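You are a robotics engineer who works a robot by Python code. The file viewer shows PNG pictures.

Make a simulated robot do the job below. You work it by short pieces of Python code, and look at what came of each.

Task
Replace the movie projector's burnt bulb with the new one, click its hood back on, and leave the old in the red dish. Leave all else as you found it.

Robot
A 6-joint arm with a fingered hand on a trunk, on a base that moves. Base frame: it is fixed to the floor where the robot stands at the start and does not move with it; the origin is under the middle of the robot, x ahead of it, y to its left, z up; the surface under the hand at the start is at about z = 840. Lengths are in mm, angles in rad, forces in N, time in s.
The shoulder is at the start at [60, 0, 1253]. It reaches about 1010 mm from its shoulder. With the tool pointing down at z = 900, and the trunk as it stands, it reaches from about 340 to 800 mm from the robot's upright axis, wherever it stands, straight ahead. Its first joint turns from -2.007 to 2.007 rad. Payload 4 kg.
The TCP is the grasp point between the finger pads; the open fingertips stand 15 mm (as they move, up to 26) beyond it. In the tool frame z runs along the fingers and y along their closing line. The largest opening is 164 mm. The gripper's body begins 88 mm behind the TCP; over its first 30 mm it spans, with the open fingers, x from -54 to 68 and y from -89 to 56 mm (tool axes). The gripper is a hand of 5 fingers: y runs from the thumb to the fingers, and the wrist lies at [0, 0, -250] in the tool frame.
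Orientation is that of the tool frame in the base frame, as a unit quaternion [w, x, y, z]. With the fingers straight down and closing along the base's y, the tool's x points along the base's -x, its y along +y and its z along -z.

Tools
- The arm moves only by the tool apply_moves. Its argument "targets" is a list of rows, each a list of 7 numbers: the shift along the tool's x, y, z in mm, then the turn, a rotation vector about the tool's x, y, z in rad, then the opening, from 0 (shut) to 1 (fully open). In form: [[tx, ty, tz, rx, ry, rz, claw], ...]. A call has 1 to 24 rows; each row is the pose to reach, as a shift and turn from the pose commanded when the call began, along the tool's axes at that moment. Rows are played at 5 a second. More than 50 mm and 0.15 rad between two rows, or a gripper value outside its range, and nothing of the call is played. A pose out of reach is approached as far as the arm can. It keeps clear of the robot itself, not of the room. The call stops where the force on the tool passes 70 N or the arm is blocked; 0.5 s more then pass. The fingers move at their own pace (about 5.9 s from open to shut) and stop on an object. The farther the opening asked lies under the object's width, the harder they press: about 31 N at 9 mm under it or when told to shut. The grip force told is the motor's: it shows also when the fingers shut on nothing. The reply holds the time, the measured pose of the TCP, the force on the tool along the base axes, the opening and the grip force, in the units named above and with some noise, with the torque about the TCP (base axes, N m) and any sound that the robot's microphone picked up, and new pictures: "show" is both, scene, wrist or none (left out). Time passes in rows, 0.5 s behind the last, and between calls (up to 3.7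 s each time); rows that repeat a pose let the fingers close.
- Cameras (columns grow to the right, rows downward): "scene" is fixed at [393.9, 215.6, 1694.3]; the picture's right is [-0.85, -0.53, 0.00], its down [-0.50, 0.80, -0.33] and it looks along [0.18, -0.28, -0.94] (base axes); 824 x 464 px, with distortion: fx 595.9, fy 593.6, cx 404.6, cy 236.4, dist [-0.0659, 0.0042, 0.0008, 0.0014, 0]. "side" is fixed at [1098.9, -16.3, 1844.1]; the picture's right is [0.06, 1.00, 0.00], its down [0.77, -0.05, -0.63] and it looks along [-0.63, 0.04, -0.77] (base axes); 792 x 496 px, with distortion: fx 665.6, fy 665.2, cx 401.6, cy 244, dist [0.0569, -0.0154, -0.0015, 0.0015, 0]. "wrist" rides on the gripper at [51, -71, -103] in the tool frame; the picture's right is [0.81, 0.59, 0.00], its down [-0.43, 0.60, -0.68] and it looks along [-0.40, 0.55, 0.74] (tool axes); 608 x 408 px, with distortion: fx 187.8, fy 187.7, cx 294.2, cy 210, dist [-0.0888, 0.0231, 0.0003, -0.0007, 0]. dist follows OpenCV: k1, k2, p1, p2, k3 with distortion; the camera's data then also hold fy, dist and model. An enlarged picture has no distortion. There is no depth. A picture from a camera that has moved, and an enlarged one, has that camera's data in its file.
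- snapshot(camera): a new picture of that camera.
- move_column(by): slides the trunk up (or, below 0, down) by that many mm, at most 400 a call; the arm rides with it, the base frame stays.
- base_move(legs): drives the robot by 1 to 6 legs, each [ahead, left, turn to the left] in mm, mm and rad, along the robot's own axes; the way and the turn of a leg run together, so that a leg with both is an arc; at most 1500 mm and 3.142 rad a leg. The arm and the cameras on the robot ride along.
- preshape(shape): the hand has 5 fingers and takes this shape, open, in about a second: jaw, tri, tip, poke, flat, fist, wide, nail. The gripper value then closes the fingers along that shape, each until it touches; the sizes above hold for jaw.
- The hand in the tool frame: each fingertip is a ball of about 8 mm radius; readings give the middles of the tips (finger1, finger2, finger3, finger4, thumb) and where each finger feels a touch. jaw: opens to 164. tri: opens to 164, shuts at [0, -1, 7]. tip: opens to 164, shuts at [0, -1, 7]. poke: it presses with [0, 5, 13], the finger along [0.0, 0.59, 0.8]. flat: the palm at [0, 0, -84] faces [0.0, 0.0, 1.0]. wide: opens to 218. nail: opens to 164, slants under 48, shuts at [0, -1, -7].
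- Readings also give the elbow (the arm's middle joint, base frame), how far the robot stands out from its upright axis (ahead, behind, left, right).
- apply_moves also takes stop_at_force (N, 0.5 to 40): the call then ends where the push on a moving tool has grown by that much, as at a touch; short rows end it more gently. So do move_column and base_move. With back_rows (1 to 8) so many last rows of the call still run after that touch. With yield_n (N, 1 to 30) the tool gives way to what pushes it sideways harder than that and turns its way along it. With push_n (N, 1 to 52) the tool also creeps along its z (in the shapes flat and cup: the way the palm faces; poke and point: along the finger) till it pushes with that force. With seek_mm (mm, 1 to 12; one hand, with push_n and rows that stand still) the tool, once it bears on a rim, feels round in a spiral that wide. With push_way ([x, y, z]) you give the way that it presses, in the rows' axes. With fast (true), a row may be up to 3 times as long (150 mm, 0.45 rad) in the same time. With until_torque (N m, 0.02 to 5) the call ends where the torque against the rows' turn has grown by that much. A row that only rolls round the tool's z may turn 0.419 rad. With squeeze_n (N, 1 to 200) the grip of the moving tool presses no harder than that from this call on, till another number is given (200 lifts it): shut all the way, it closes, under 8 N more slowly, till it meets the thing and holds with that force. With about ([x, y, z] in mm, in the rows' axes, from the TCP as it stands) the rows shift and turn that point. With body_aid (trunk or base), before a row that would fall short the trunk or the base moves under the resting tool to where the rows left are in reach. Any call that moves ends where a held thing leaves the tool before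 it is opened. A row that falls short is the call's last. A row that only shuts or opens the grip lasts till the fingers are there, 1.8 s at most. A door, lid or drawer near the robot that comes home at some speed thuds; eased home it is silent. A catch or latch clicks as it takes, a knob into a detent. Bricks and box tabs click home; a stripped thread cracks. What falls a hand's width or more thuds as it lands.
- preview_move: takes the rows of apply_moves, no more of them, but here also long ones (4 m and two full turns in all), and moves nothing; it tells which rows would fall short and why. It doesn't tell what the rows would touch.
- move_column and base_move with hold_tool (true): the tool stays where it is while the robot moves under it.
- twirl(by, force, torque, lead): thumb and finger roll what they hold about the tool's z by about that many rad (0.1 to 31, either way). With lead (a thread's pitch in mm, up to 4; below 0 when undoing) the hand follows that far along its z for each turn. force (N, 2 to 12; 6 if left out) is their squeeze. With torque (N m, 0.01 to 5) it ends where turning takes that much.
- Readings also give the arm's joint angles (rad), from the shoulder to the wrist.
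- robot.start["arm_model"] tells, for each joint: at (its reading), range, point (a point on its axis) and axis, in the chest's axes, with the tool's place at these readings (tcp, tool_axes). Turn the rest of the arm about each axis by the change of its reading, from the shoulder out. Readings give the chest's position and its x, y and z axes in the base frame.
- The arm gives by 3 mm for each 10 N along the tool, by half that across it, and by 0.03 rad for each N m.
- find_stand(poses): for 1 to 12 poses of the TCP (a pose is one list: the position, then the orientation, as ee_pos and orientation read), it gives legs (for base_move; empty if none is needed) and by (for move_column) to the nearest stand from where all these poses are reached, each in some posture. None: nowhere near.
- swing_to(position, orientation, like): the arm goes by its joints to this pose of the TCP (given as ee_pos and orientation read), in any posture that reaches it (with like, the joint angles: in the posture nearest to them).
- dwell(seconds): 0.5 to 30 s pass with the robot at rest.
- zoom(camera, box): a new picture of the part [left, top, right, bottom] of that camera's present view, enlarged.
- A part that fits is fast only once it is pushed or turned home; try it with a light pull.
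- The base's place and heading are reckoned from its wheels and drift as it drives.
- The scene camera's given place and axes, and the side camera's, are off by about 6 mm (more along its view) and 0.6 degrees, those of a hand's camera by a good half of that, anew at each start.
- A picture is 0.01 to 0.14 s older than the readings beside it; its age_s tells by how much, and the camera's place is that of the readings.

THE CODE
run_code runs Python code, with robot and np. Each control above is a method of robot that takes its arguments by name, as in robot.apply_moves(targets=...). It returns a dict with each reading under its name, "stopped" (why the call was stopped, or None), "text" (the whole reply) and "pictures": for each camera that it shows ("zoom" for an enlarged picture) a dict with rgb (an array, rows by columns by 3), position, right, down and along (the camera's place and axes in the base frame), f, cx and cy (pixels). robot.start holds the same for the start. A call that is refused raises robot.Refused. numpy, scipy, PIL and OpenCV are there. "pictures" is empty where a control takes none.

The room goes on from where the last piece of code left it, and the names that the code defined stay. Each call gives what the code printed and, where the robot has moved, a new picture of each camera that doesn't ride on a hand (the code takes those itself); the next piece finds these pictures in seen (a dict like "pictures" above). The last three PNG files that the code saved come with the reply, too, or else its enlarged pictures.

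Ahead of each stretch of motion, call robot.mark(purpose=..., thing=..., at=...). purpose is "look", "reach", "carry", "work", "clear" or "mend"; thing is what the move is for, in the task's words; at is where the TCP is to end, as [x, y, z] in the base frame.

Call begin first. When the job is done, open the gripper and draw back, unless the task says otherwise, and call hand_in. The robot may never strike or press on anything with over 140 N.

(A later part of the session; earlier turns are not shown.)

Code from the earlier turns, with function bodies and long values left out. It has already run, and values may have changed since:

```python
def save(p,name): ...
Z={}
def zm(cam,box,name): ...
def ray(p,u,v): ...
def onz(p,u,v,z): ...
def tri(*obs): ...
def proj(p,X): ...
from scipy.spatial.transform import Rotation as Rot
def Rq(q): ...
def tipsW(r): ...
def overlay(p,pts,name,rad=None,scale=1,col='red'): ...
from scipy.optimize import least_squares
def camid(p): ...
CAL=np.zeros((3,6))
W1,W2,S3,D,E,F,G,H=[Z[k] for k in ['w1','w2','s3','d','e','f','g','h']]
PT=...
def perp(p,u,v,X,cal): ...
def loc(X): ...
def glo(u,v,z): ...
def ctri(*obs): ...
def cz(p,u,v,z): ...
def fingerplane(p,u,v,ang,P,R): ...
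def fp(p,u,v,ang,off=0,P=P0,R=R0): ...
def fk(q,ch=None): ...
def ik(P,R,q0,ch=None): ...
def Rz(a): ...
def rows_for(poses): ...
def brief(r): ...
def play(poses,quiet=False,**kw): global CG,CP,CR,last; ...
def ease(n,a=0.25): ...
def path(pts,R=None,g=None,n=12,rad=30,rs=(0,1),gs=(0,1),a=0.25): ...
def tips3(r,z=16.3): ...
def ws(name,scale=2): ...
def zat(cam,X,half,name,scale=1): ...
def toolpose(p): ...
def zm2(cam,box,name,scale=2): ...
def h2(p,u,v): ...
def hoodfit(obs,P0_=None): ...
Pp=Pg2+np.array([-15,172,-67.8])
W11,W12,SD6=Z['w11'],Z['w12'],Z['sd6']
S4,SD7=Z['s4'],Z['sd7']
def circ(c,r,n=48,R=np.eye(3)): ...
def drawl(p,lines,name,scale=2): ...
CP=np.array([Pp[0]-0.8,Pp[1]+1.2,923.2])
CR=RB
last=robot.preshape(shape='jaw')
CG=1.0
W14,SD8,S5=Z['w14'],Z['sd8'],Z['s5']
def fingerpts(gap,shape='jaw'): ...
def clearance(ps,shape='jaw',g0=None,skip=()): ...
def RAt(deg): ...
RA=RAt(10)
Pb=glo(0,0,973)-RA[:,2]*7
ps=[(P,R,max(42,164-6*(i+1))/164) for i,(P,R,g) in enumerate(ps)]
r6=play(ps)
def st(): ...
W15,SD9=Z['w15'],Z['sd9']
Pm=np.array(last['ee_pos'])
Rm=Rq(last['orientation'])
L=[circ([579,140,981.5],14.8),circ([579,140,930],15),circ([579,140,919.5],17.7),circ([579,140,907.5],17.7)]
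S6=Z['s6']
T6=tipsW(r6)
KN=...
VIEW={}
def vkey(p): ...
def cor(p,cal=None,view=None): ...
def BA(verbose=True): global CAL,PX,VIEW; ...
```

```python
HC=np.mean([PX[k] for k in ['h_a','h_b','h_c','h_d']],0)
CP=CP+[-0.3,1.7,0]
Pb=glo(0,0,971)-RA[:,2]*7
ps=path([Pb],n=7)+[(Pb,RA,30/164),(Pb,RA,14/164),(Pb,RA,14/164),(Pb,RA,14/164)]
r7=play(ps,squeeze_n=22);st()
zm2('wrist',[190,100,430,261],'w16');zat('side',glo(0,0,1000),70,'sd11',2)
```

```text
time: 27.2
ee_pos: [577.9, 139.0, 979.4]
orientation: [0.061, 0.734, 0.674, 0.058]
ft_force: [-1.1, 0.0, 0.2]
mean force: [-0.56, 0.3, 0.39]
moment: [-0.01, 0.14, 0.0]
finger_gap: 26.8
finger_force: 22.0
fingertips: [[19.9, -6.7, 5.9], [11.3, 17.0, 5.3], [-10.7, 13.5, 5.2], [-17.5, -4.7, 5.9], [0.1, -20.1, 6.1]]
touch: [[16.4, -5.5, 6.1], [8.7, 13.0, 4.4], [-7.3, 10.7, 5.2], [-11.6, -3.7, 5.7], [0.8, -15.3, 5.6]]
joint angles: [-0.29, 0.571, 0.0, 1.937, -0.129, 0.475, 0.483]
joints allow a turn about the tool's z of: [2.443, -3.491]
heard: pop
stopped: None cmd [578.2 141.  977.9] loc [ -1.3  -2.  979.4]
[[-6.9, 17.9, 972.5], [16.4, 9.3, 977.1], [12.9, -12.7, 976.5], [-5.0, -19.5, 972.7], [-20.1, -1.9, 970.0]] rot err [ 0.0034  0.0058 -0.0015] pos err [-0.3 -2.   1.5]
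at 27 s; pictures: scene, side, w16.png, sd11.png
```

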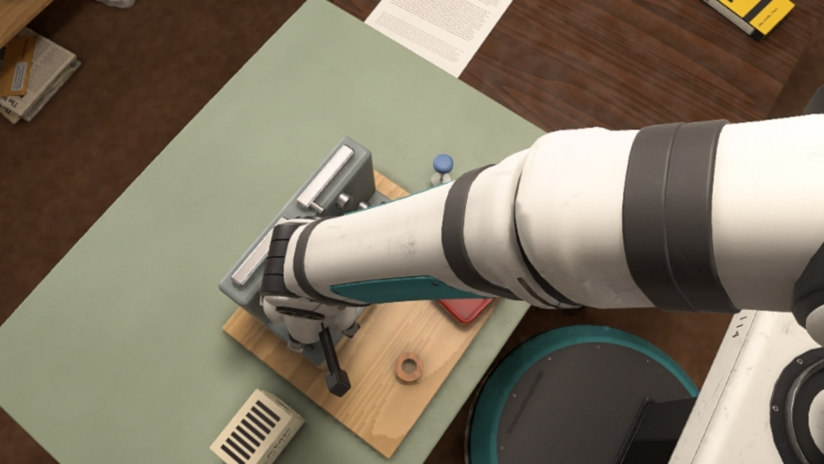

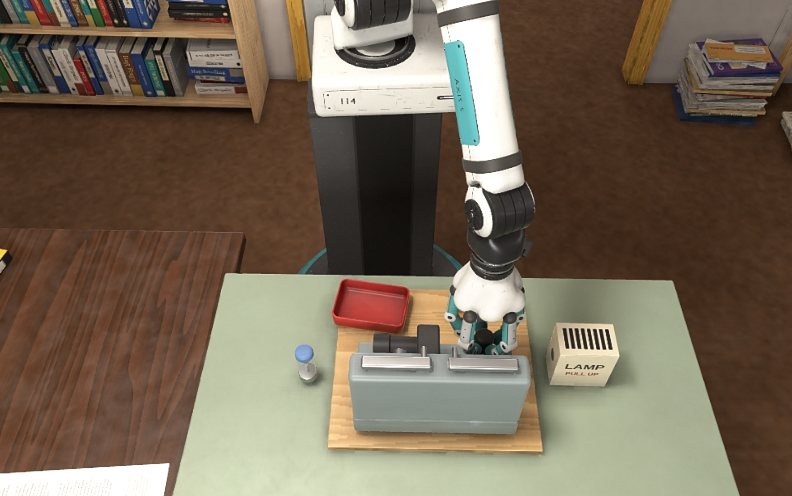

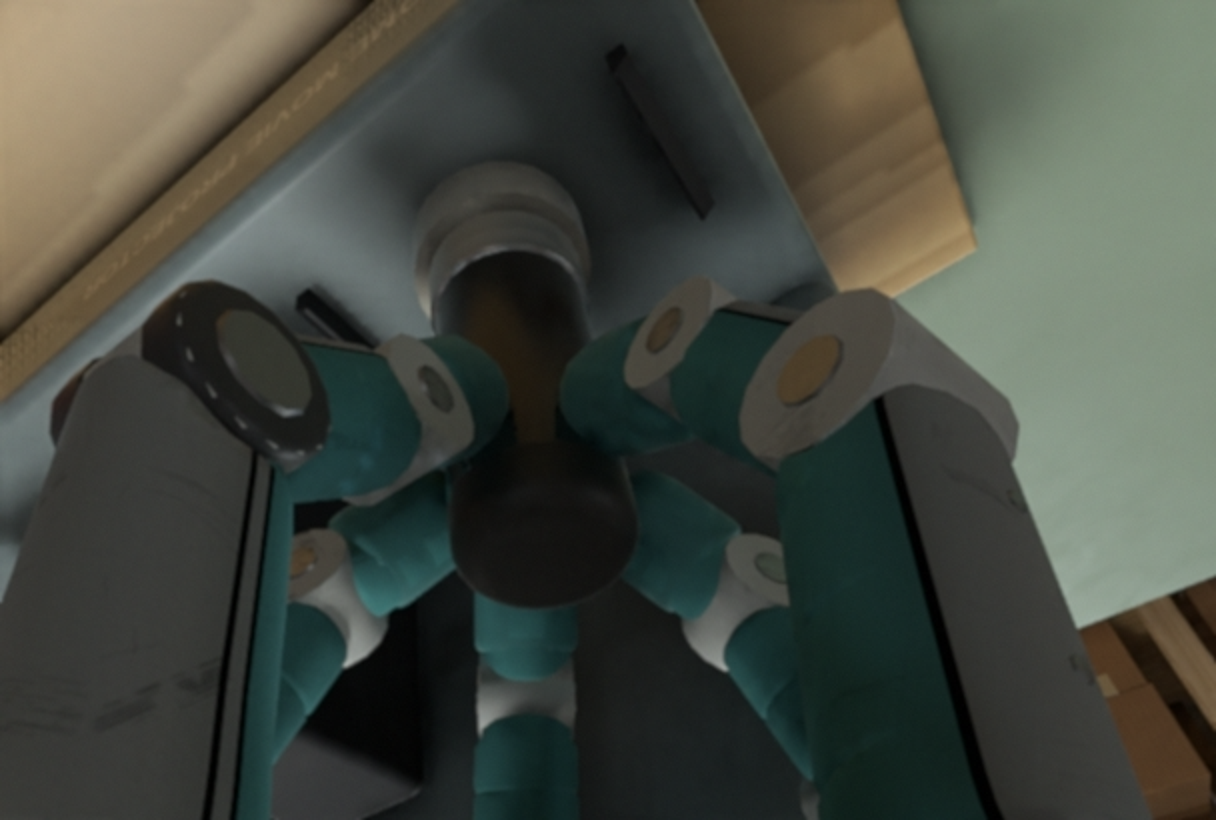

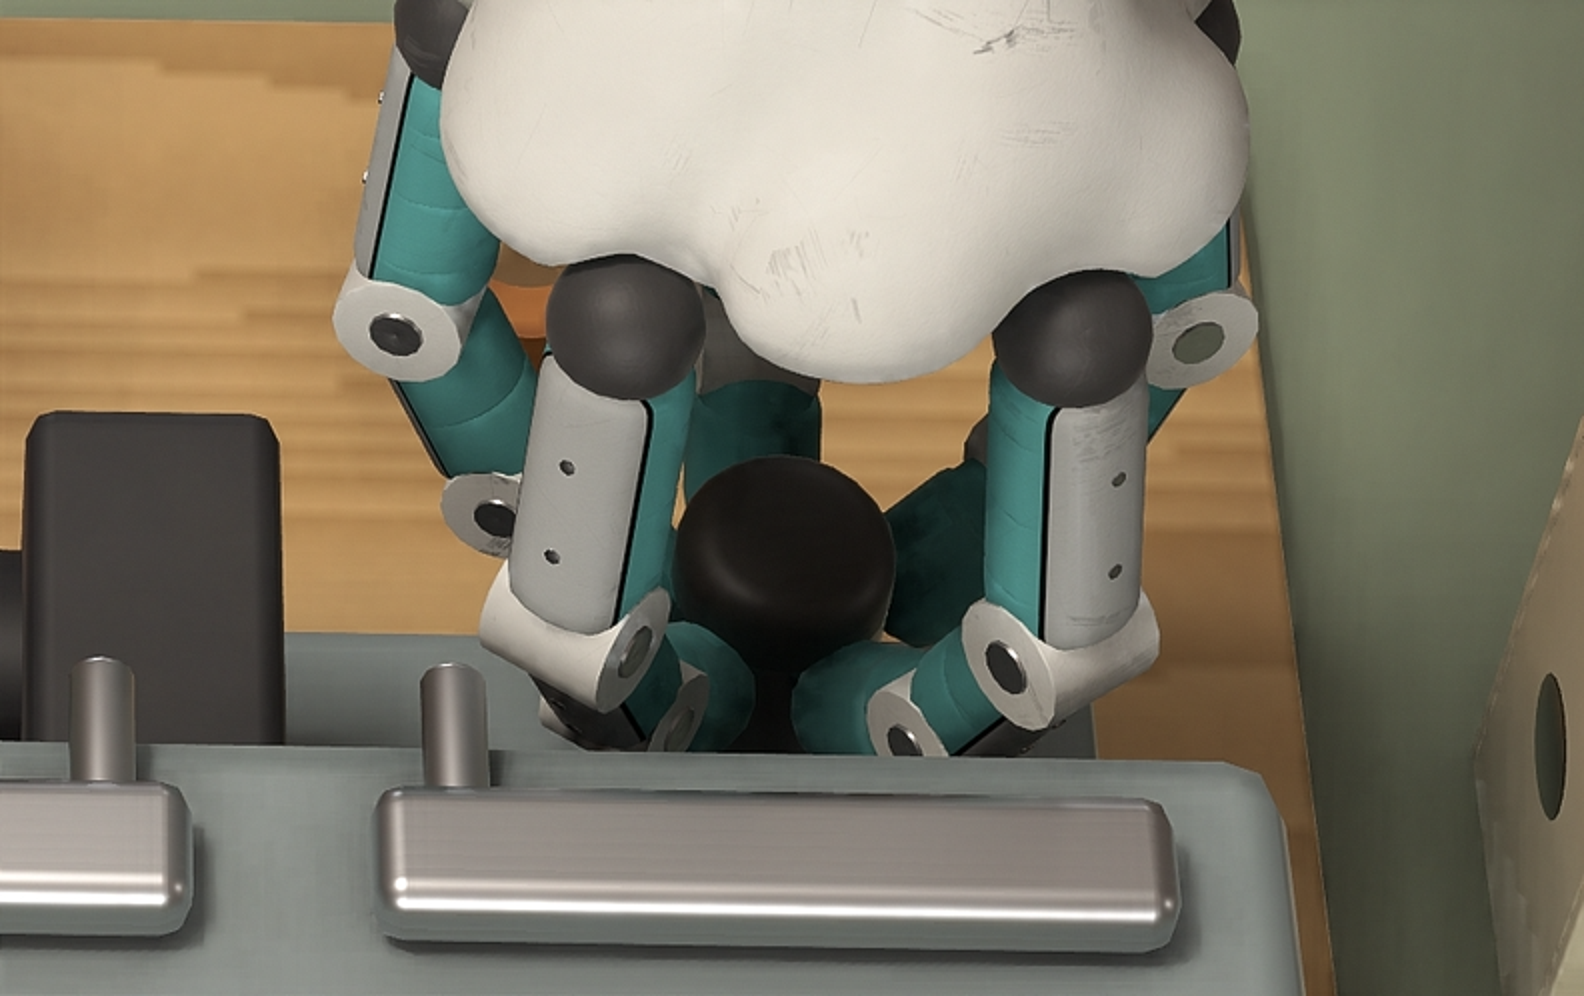

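```python
robot.mark(purpose='work',thing="burnt bulb",at=(Pb+[0,0,32]).round().tolist())
r8=play([(Pb+[0,0,h_],RA,CG) for h_ in (1.5,4,8,12.5,17.5,22.5,27.5,32)],stop_at_force=25);st()
zm2('wrist',[190,100,430,261],'w17');zat('side',glo(0,0,1000),70,'sd12',2);zat('wrist',glo(0,0,920),52,'w18',2)
```

```text
time: 29.2
ee_pos: [579.3, 138.1, 1010.0]
orientation: [0.065, 0.733, 0.674, 0.059]
ft_force: [0.1, -0.3, 0.2]
moment: [0.0, 0.02, -0.01]
finger_gap: 26.8
finger_force: 22.1
fingertips: [[19.9, -6.7, 5.9], [11.3, 17.0, 5.3], [-10.6, 15.0, 4.4], [-17.3, -3.1, 5.2], [0.1, -20.1, 6.1]]
touch: [[16.7, -5.0, 6.4], [8.9, 11.7, 5.0], [-7.3, 11.3, 4.6], [-11.9, -3.9, 5.9], [0.6, -14.1, 6.4]]
joint angles: [-0.284, 0.503, 0.0, 1.944, -0.119, 0.531, 0.466]
joints allow a turn about the tool's z of: [2.443, -3.491]
stopped: None cmd [ 578.2  141.  1009.9] loc [   0.2   -2.8 1010. ]
[[-5.4, 17.1, 1003.0], [17.8, 8.5, 1007.7], [15.7, -13.4, 1008.3], [-2.0, -20.1, 1004.4], [-18.6, -2.7, 1000.5]] rot err [-0.0012 -0.0012 -0.0005] pos err [ 1.1 -2.9  0.1]
at 29 s; pictures: scene, side, w17.png, sd12.png, w18.png
```

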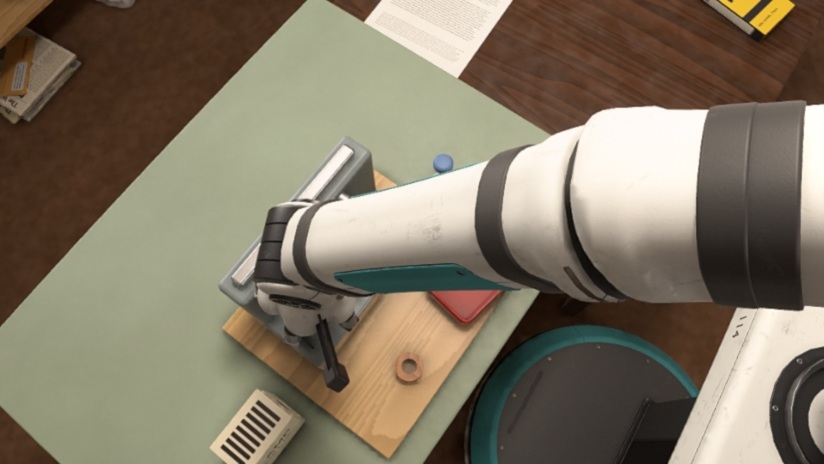

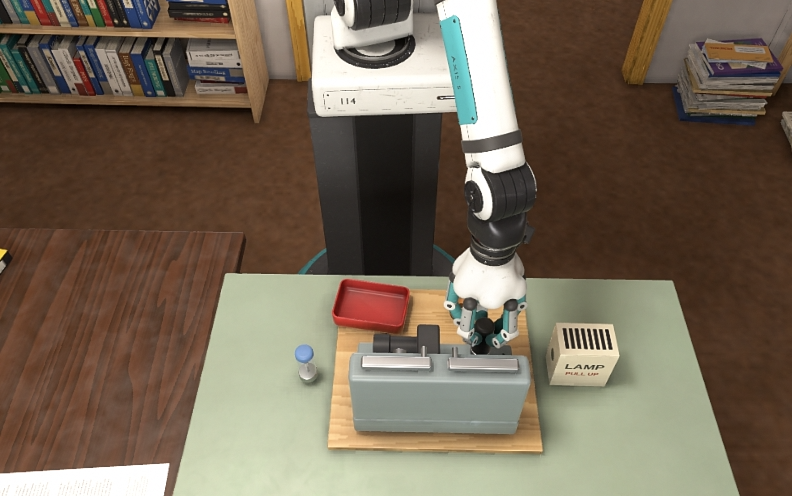

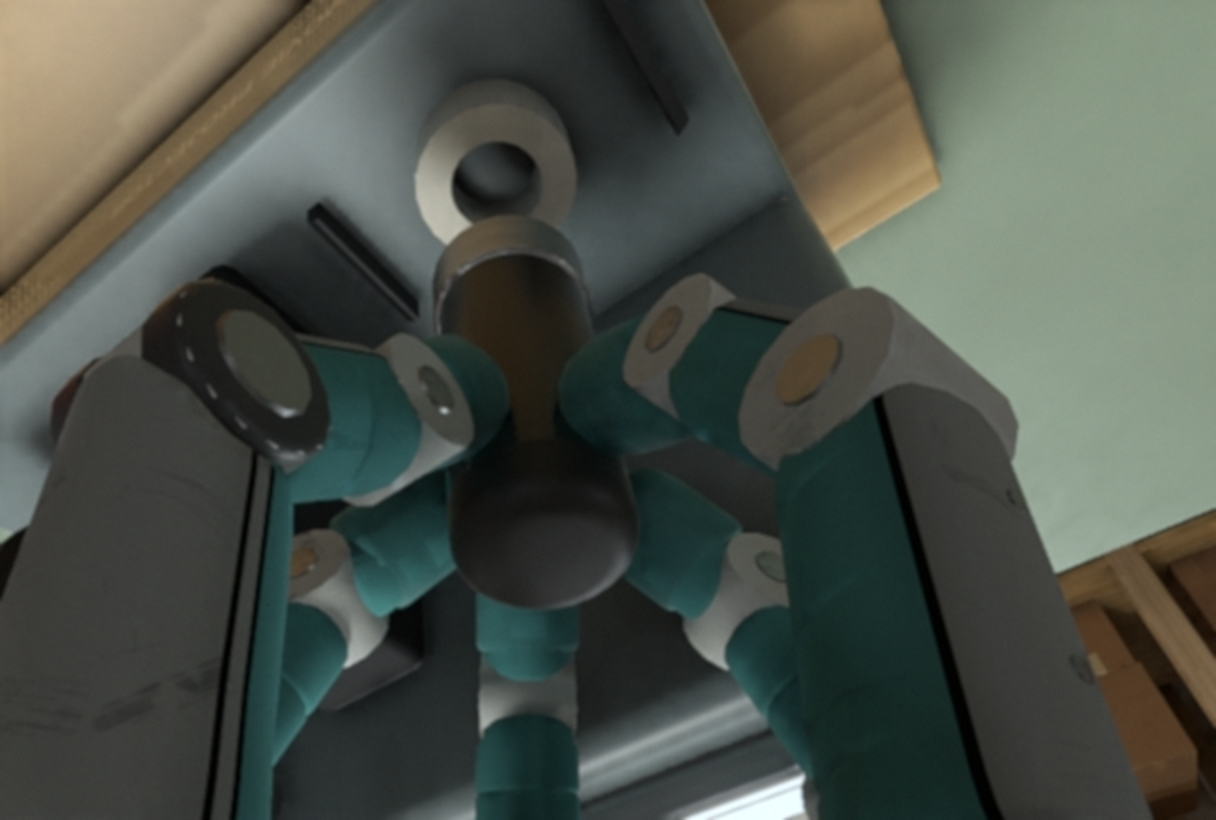

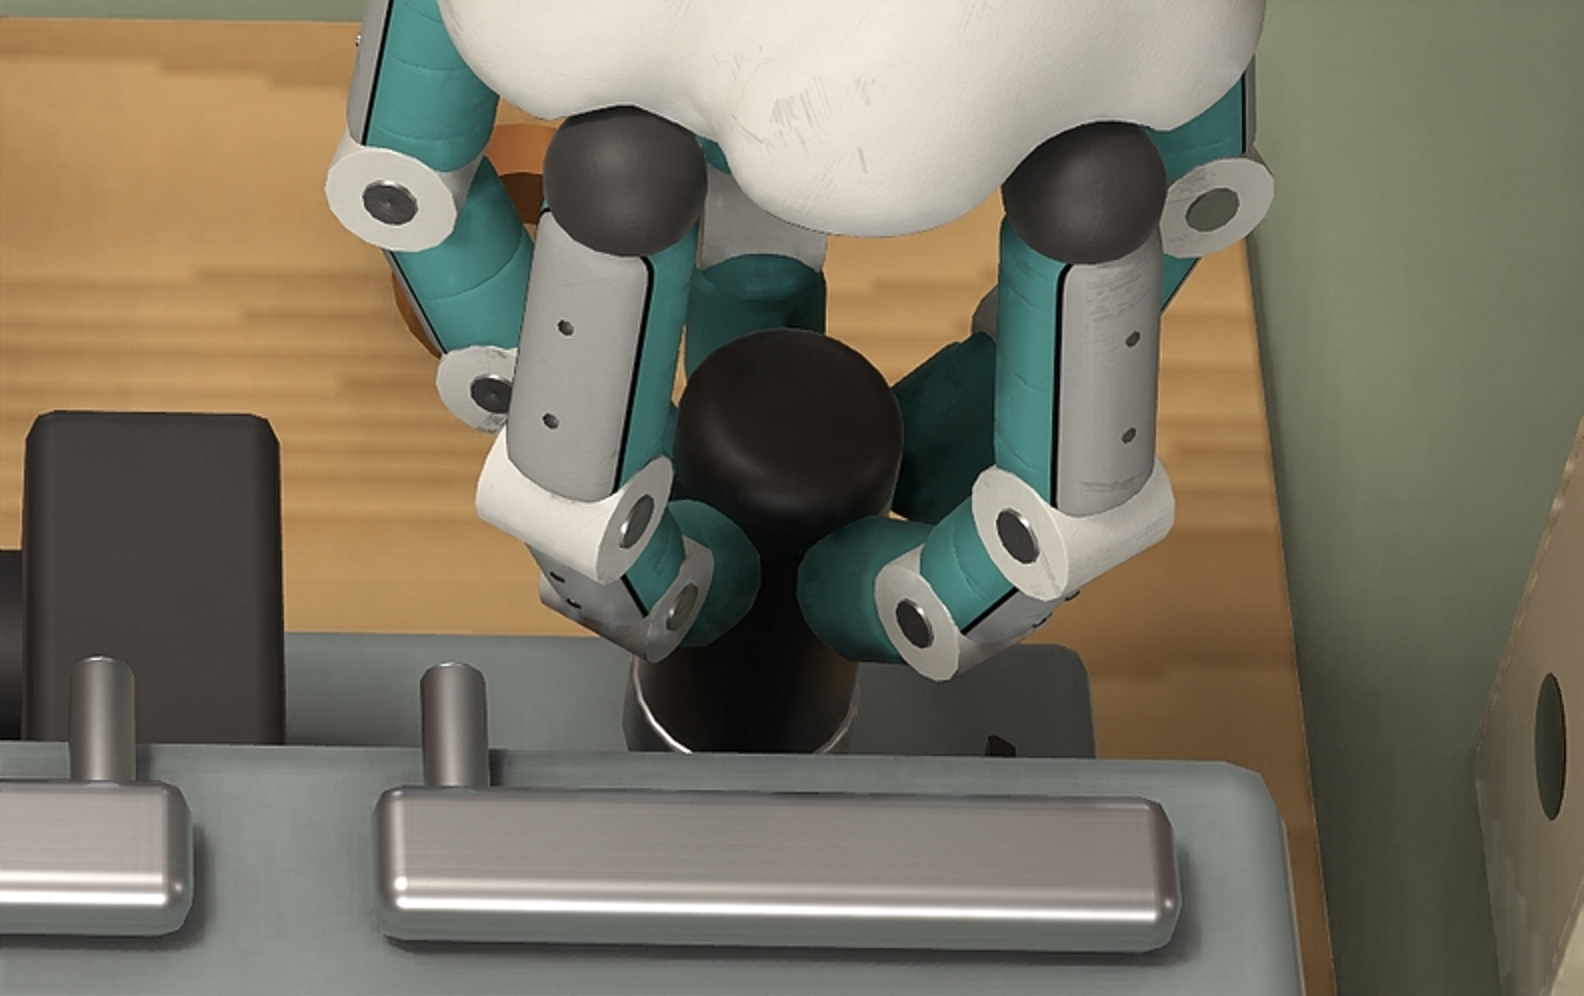

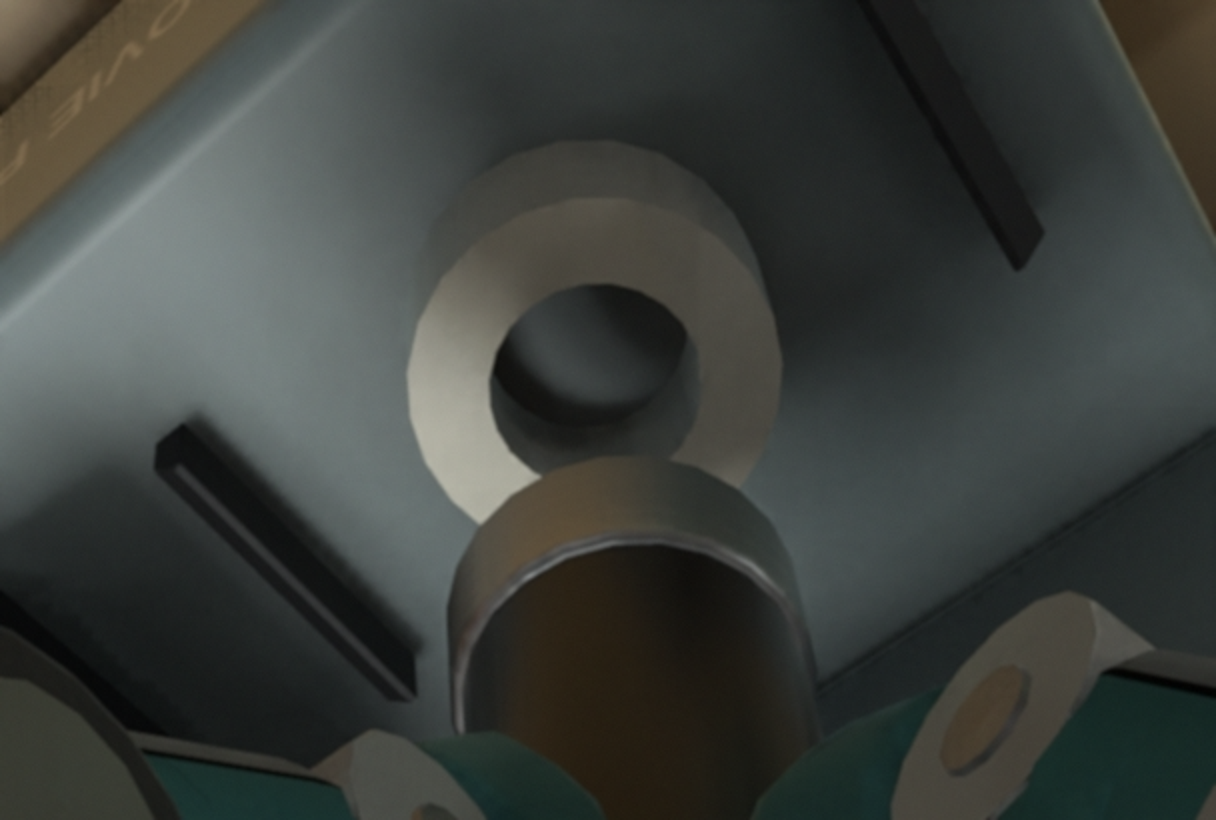

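```python
W16,W17,W18,SD11,SD12=[Z[k] for k in ['w16','w17','w18','sd11','sd12']]
print('socket',loc(cz(*h2(W18,594,383),916.5)),np.linalg.norm(cz(*h2(W18,490,385),916.5)-cz(*h2(W18,700,380),916.5)),np.linalg.norm(cz(*h2(W18,407,385),916.5)-cz(*h2(W18,783,380),916.5)))
dc=np.array([cz(D,*uv,879) for uv in [(519,172),(626,264),(477,420),(373,325)]]);DC=dc.mean(0);print(dc.round(1),DC)
CP=CP+[0.3,-1.7,0]
Pd=np.array([DC[0]-1,DC[1],929.])
ps=path([CP+[-75,0,14],[Pd[0]+3,Pd[1]+5,1005],Pd+[0,0,9]],n=16,rad=[50,45])
clearance(ps,g0=24/164)
q=np.array(last['joint angles'])
for P,R,g in ps+[(Pd,RA,0)]:
    q=ik(P,R,q);print(P.round(),q.round(2))
print(robot.preview_move(targets=[[float(x) for x in r] for r in rows_for(ps+[(Pd-[0,0,8],RA,CG)])])['text'])
```

```text
socket [ -1.8   0.3 916.5] 19.77296039169055 35.410222502744126
[[458.9 -93.8 879. ]
 [380.9 -76.9 879. ]
 [408.6  43.5 879. ]
 [484.1  27.4 879. ]] [433.1275571  -24.94136569 879.        ]
pin1:17 pin1:28 gate:43 gate:49 gate:49 gate:50 gate:55 gate:59 gate:64 gate:69 gate:78 lens:82 lens:79 lens:76 base:73 base:70
[ 572.  139. 1011.] [-0.29  0.5   0.    1.96 -0.13  0.53  0.48]
[ 561.  139. 1013.] [-0.3   0.47  0.    1.99 -0.13  0.52  0.49]
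[ 543.  139. 1016.] [-0.31  0.43  0.    2.05 -0.14  0.5   0.51]
[ 522.  136. 1020.] [-0.32  0.38  0.    2.12 -0.15  0.49  0.53]
[ 503.  124. 1021.] [-0.31  0.34 -0.    2.19 -0.15  0.46  0.52]
[ 490.  105. 1020.] [-0.27  0.3  -0.    2.25 -0.14  0.44  0.48]
[ 480.   85. 1017.] [-0.23  0.28 -0.    2.29 -0.13  0.41  0.43]
[ 471.   64. 1015.] [-0.18  0.26 -0.    2.33 -0.12  0.39  0.37]
[ 462.   44. 1013.] [-0.13  0.24 -0.    2.37 -0.1   0.37  0.3 ]
[ 454.   23. 1010.] [-0.07  0.23 -0.    2.4  -0.08  0.35  0.23]
[ 445.    3. 1006.] [-0.01  0.22 -0.    2.43 -0.06  0.32  0.15]
[437. -14. 993.] [ 0.04  0.24 -0.    2.45 -0.03  0.28  0.08]
[434. -22. 973.] [ 0.06  0.3  -0.    2.45 -0.02  0.21  0.04]
[433. -24. 956.] [ 0.07  0.36 -0.    2.45 -0.02  0.16  0.04]
[432. -24. 944.] [ 0.07  0.39 -0.    2.44 -0.02  0.13  0.04]
[432. -25. 938.] [ 0.07  0.41 -0.    2.44 -0.03  0.11  0.04]
[432. -25. 929.] [ 0.07  0.44 -0.    2.44 -0.03  0.09  0.05]
every row is in reach
fingertips at the last pose, as now bent (base frame): [[429.0, -5.0, 914.0], [451.0, -16.0, 919.0], [447.0, -37.0, 919.0], [428.0, -42.0, 916.0], [414.0, -24.0, 912.0]]
at 29 s; pictures: scene, side
```

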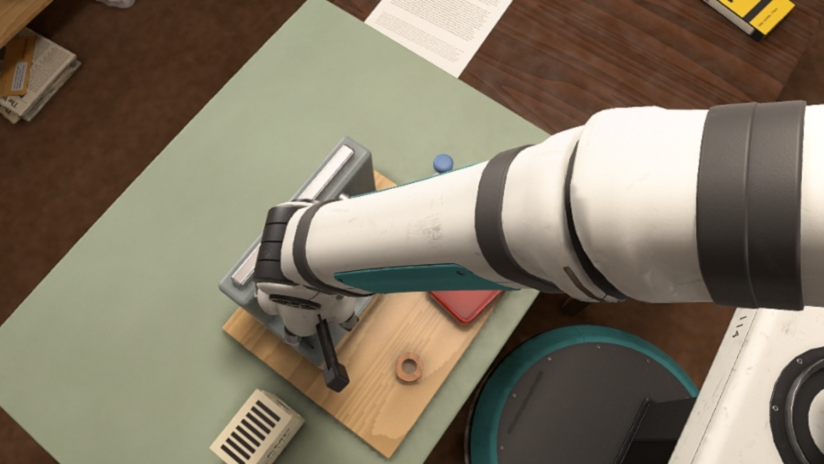

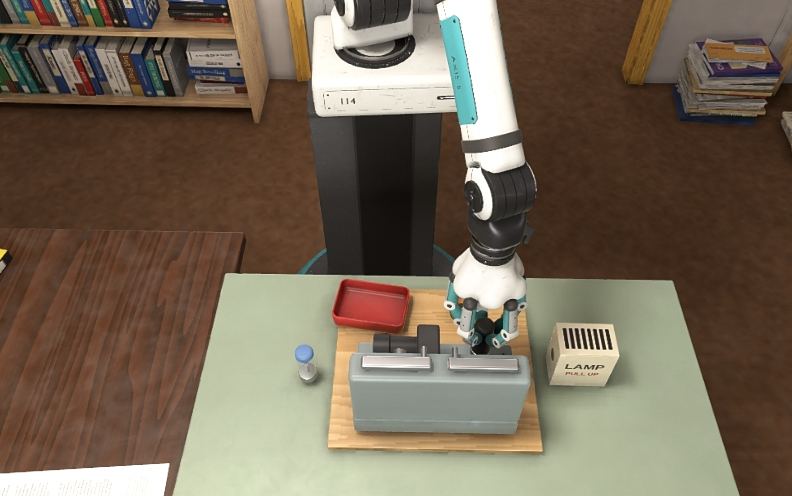

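```python
robot.mark(purpose='carry',thing="burnt bulb to the red dish",at=Pd.round().tolist())
play(ps);st()
r9=play([(Pd+[0,0,h_],RA,CG) for h_ in (7,5,3.5,2,0.5,-1,-2.5,-4,-5.5)],stop_at_force=2.5);st()
zm2('wrist',[190,100,430,261],'w19');zat('side',Pd-[0,0,35],66,'sd13',2);zat('scene',glo(0,0,915),66,'s7',2)
```

```text
time: 32.9
ee_pos: [430.8, -24.3, 939.3]
orientation: [0.064, 0.734, 0.674, 0.059]
ft_force: [0.3, 0.2, -0.3]
moment: [-0.06, 0.0, -0.03]
finger_gap: 26.9
finger_force: 22.4
fingertips: [[19.9, -6.7, 5.9], [11.3, 17.0, 5.3], [-10.6, 15.0, 4.4], [-17.3, -3.1, 5.2], [0.1, -20.1, 6.1]]
touch: [[15.8, -4.9, 6.1], [8.9, 12.2, 5.2], [-7.1, 11.0, 4.2], [-12.1, -3.8, 6.1], [2.1, -15.4, 5.8]]
joint angles: [0.07, 0.405, 0.0, 2.447, 0.005, 0.113, 0.01]
joints allow a turn about the tool's z of: [2.967, -3.142]
stopped: None cmd [432.1 -24.9 938. ] loc [-134.3 -177.   939.3]
[[-139.8, -157.1, 932.3], [-116.6, -165.7, 937.0], [-118.8, -187.6, 937.6], [-136.5, -194.3, 933.6], [-153.0, -176.9, 929.8]] rot err [ 0.0004  0.0002 -0.0017] pos err [-1.3  0.6  1.3]
time: 34.8
ee_pos: [433.3, -24.7, 931.2]
orientation: [0.064, 0.734, 0.674, 0.059]
ft_force: [0.2, 0.6, -1.1]
moment: [0.0, -0.01, -0.02]
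finger_gap: 26.8
finger_force: 22.4
fingertips: [[19.9, -6.7, 5.9], [11.3, 17.0, 5.3], [-10.6, 15.0, 4.4], [-17.3, -3.1, 5.2], [-0.2, -18.9, 6.2]]
touch: [[16.6, -4.9, 5.1], [9.1, 13.3, 5.4], [-7.3, 10.8, 4.8], [-11.8, -4.5, 5.6], [0.7, -15.2, 6.3]]
joint angles: [0.07, 0.435, 0.0, 2.438, 0.007, 0.093, 0.009]
joints allow a turn about the tool's z of: [3.142, -3.142]
stopped in row 7: the force on the tool changed by as much as was asked; the commanded pose now lies on the row's line, as far along as the tool got
stopped: stopped in row 7: the force on the tool changed by as much as was asked; the commanded pose now lies on the row's line, as far along as the tool got cmd [433.3 -24.7 931.2] loc [-131.8 -177.2  931.2]
[[-137.3, -157.3, 924.2], [-114.1, -165.9, 928.9], [-116.2, -187.8, 929.5], [-133.9, -194.5, 925.5], [-149.3, -177.4, 921.8]] rot err [0. 0. 0.] pos err [0. 0. 0.]
at 35 s; pictures: scene, side, w19.png, sd13.png, s7.png
```

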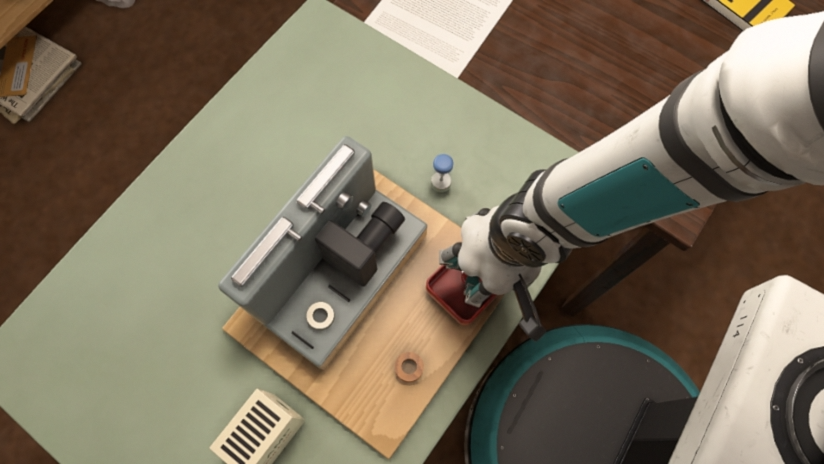

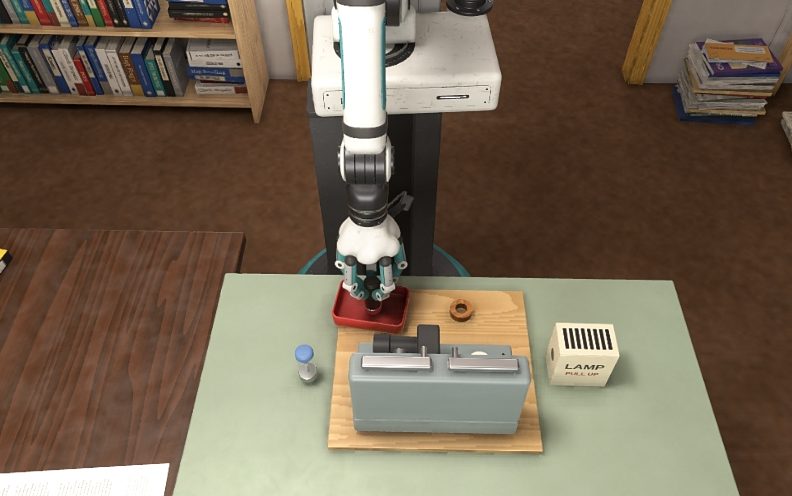

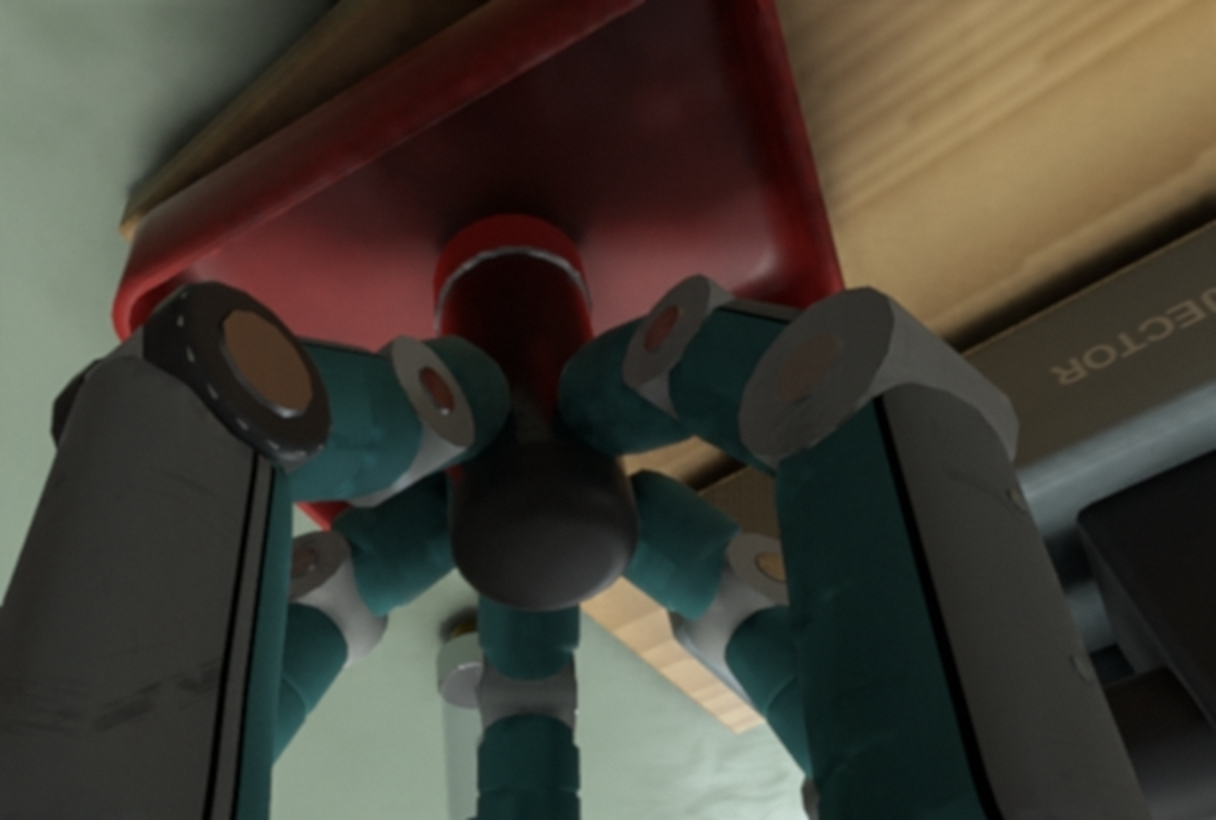

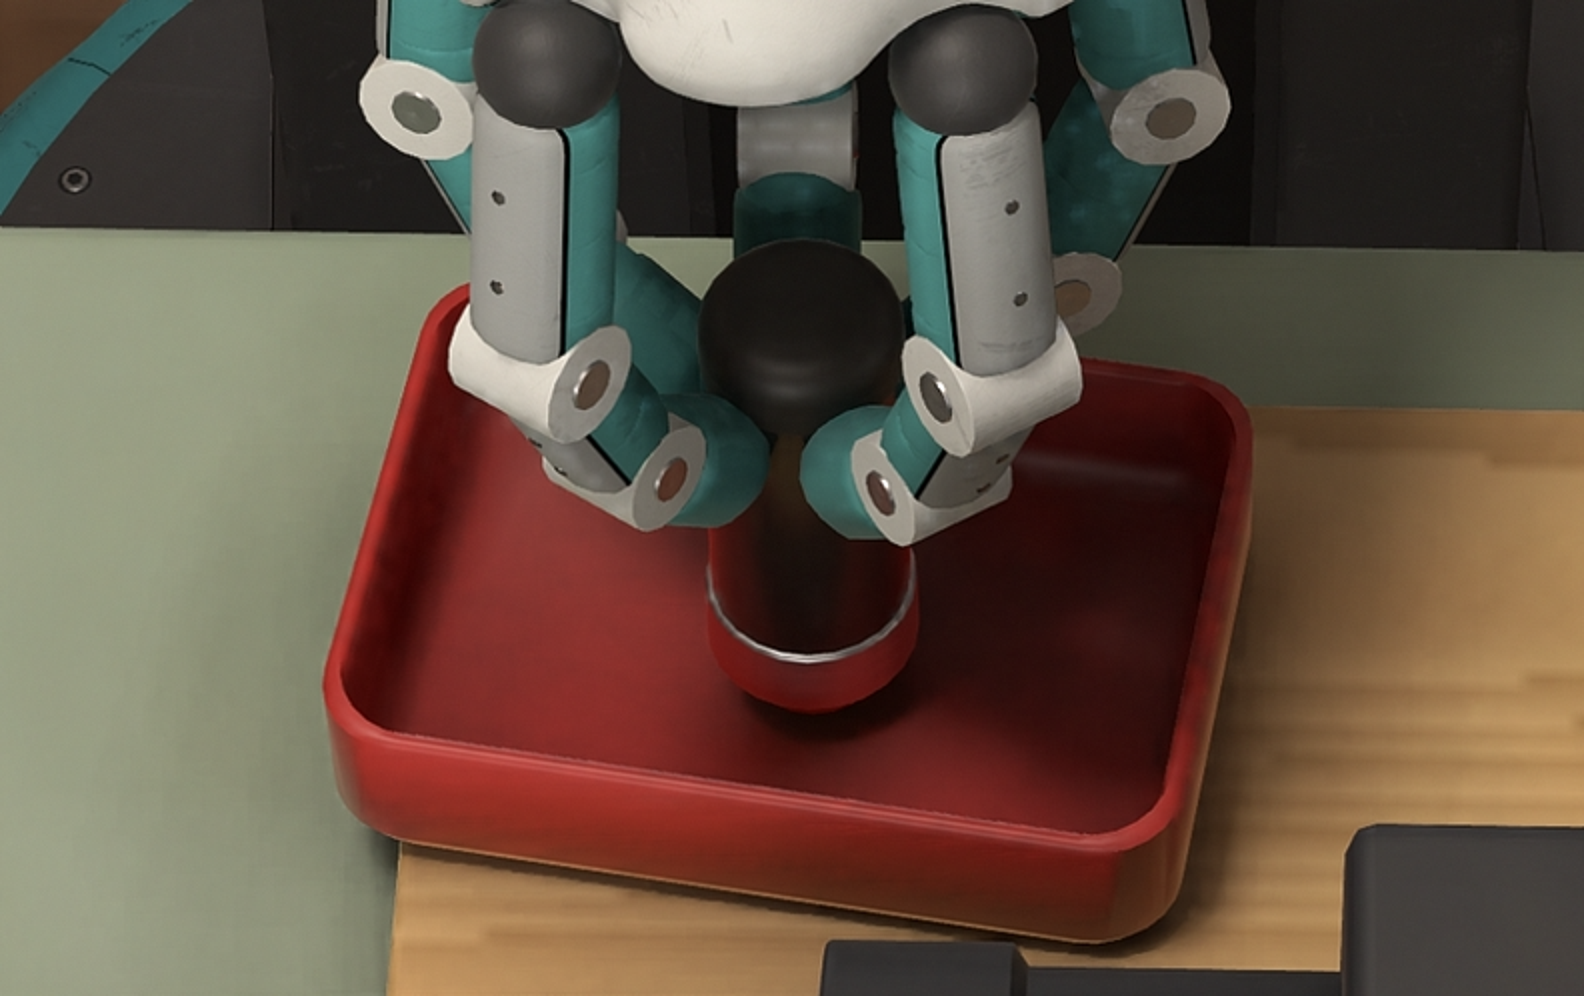

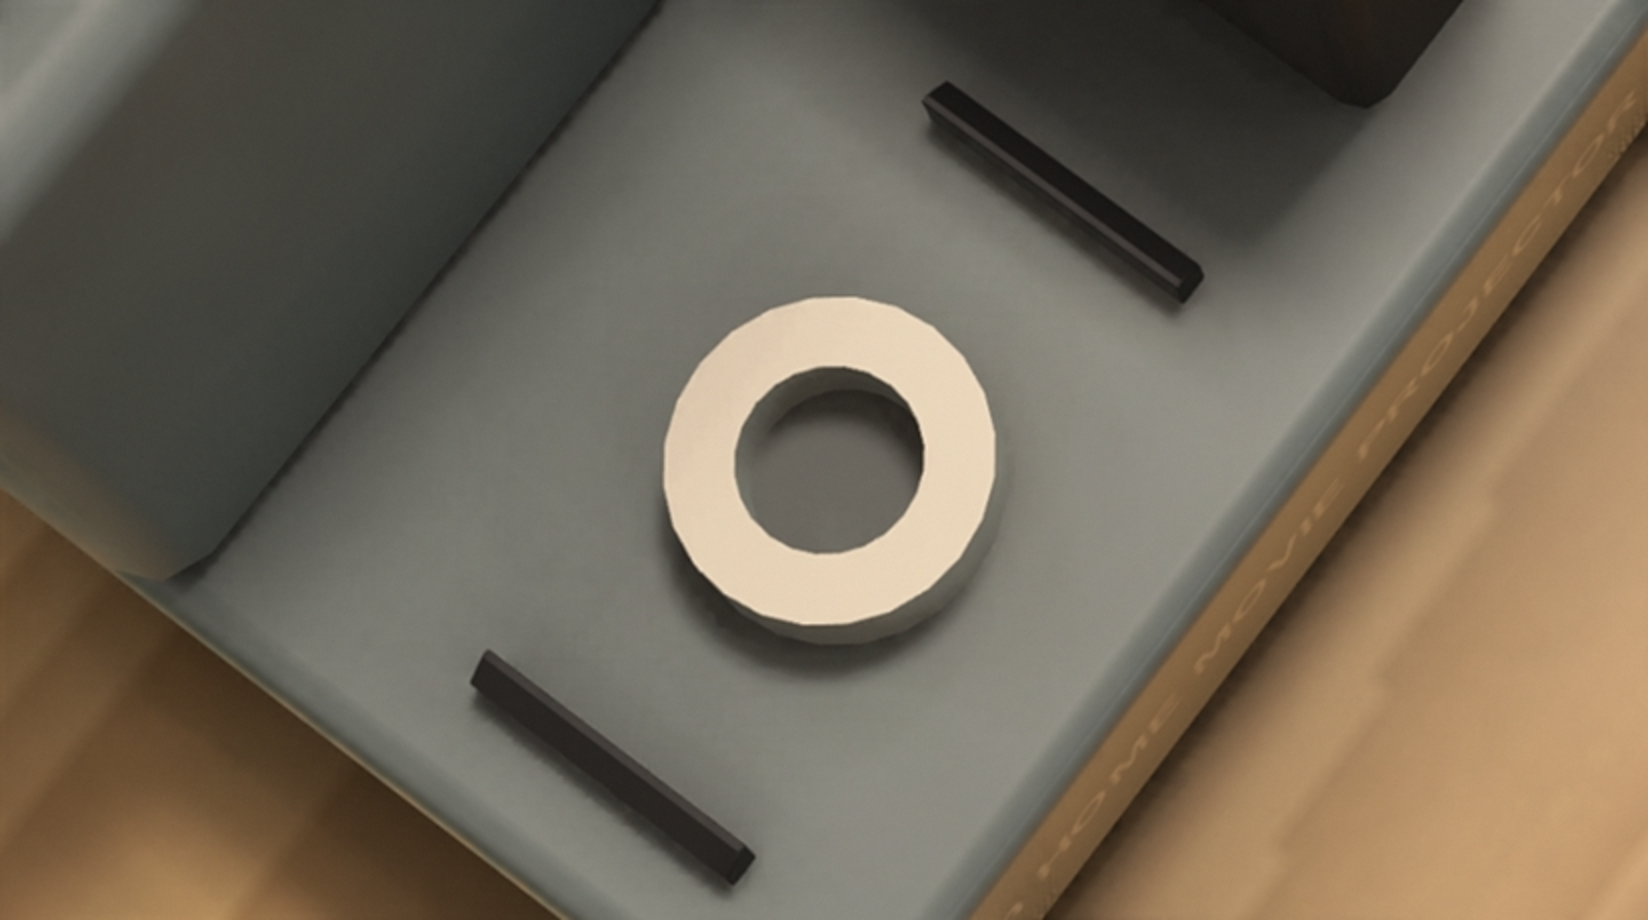

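```python
S7=Z['s7'];CR=RA;CP=np.array([432.6,-24.8,930.5])
zat('wrist',[551,-135,860],52,'w20',2)
robot.mark(purpose='clear',thing="burnt bulb",at=(CP+[0,0,45]).round().tolist())
P1=CP-[0,0,1.0]
play([(P1,RA,22/164),(P1,RA,30/164),(P1,RA,46/164)]);st()
NB=np.array([551,-134.4,924.3])
Pn=np.array([NB[0],NB[1],NB[2]-17])-RA[:,2]*7
robot.mark(purpose='reach',thing="new bulb",at=Pn.round().tolist())
ps=path([CP+[0,0,62],Pn+[0,0,85],Pn+[0,0,38]],n=14,rad=[32,30])
clearance(ps)
r10=play(ps);st()
zm2('wrist',[190,100,430,261],'w21');zm2('side',[270,270,430,400],'sd14')
```

```text
time: 36.3
ee_pos: [431.6, -25.8, 929.7]
orientation: [0.064, 0.734, 0.674, 0.059]
ft_force: [0.7, 0.1, -0.4]
mean force: [0.06, 0.13, 1.48]
moment: [0.0, -0.03, 0.02]
finger_gap: 46.3
finger_force: 0.0
fingertips: [[29.9, -10.4, 6.7], [18.3, 24.8, 6.4], [-17.5, 24.9, 6.1], [-30.2, -10.3, 6.2], [-0.4, -30.7, 7.5]]
joint angles: [0.072, 0.438, 0.0, 2.44, 0.007, 0.087, 0.007]
joints allow a turn about the tool's z of: [3.142, -3.142]
stopped: None cmd [432.6 -24.8 929.5] loc [-133.4 -178.4  929.7]
[[-142.4, -148.5, 921.3], [-107.8, -160.2, 927.7], [-107.8, -196.0, 928.0], [-142.5, -208.6, 921.8], [-162.3, -178.8, 917.0]] rot err [ 0.0004  0.0002 -0.0017] pos err [-1.  -1.   0.2]
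base:60 base:66 lens:72 lens:70 lens:58 lens:46 lens:42 lens:46 lens:53 wall:47 wall:46 wall:46 wall:46 wall:46
time: 40.1
ee_pos: [549.4, -134.3, 951.8]
orientation: [0.064, 0.734, 0.674, 0.06]
ft_force: [0.4, 0.0, 0.6]
moment: [0.0, -0.02, 0.0]
finger_gap: 46.1
finger_force: 0.0
fingertips: [[29.9, -10.4, 6.7], [18.3, 24.8, 6.4], [-17.5, 24.9, 6.1], [-30.2, -10.3, 6.2], [-0.4, -30.7, 7.5]]
joint angles: [0.288, 0.574, 0.0, 2.039, 0.11, 0.36, -0.304]
joints allow a turn about the tool's z of: [3.316, -2.618]
stopped: None cmd [ 549.8 -134.3  952.2] loc [  -6.9 -276.7  951.8]
[[-16.0, -246.8, 943.4], [18.6, -258.5, 949.9], [18.6, -294.3, 950.1], [-16.0, -306.9, 943.8], [-35.8, -277.1, 939.1]] rot err [ 0.0017 -0.0012 -0.0016] pos err [-0.4 -0.  -0.4]
at 40 s; pictures: scene, side, w20.png, w21.png, sd14.png
```

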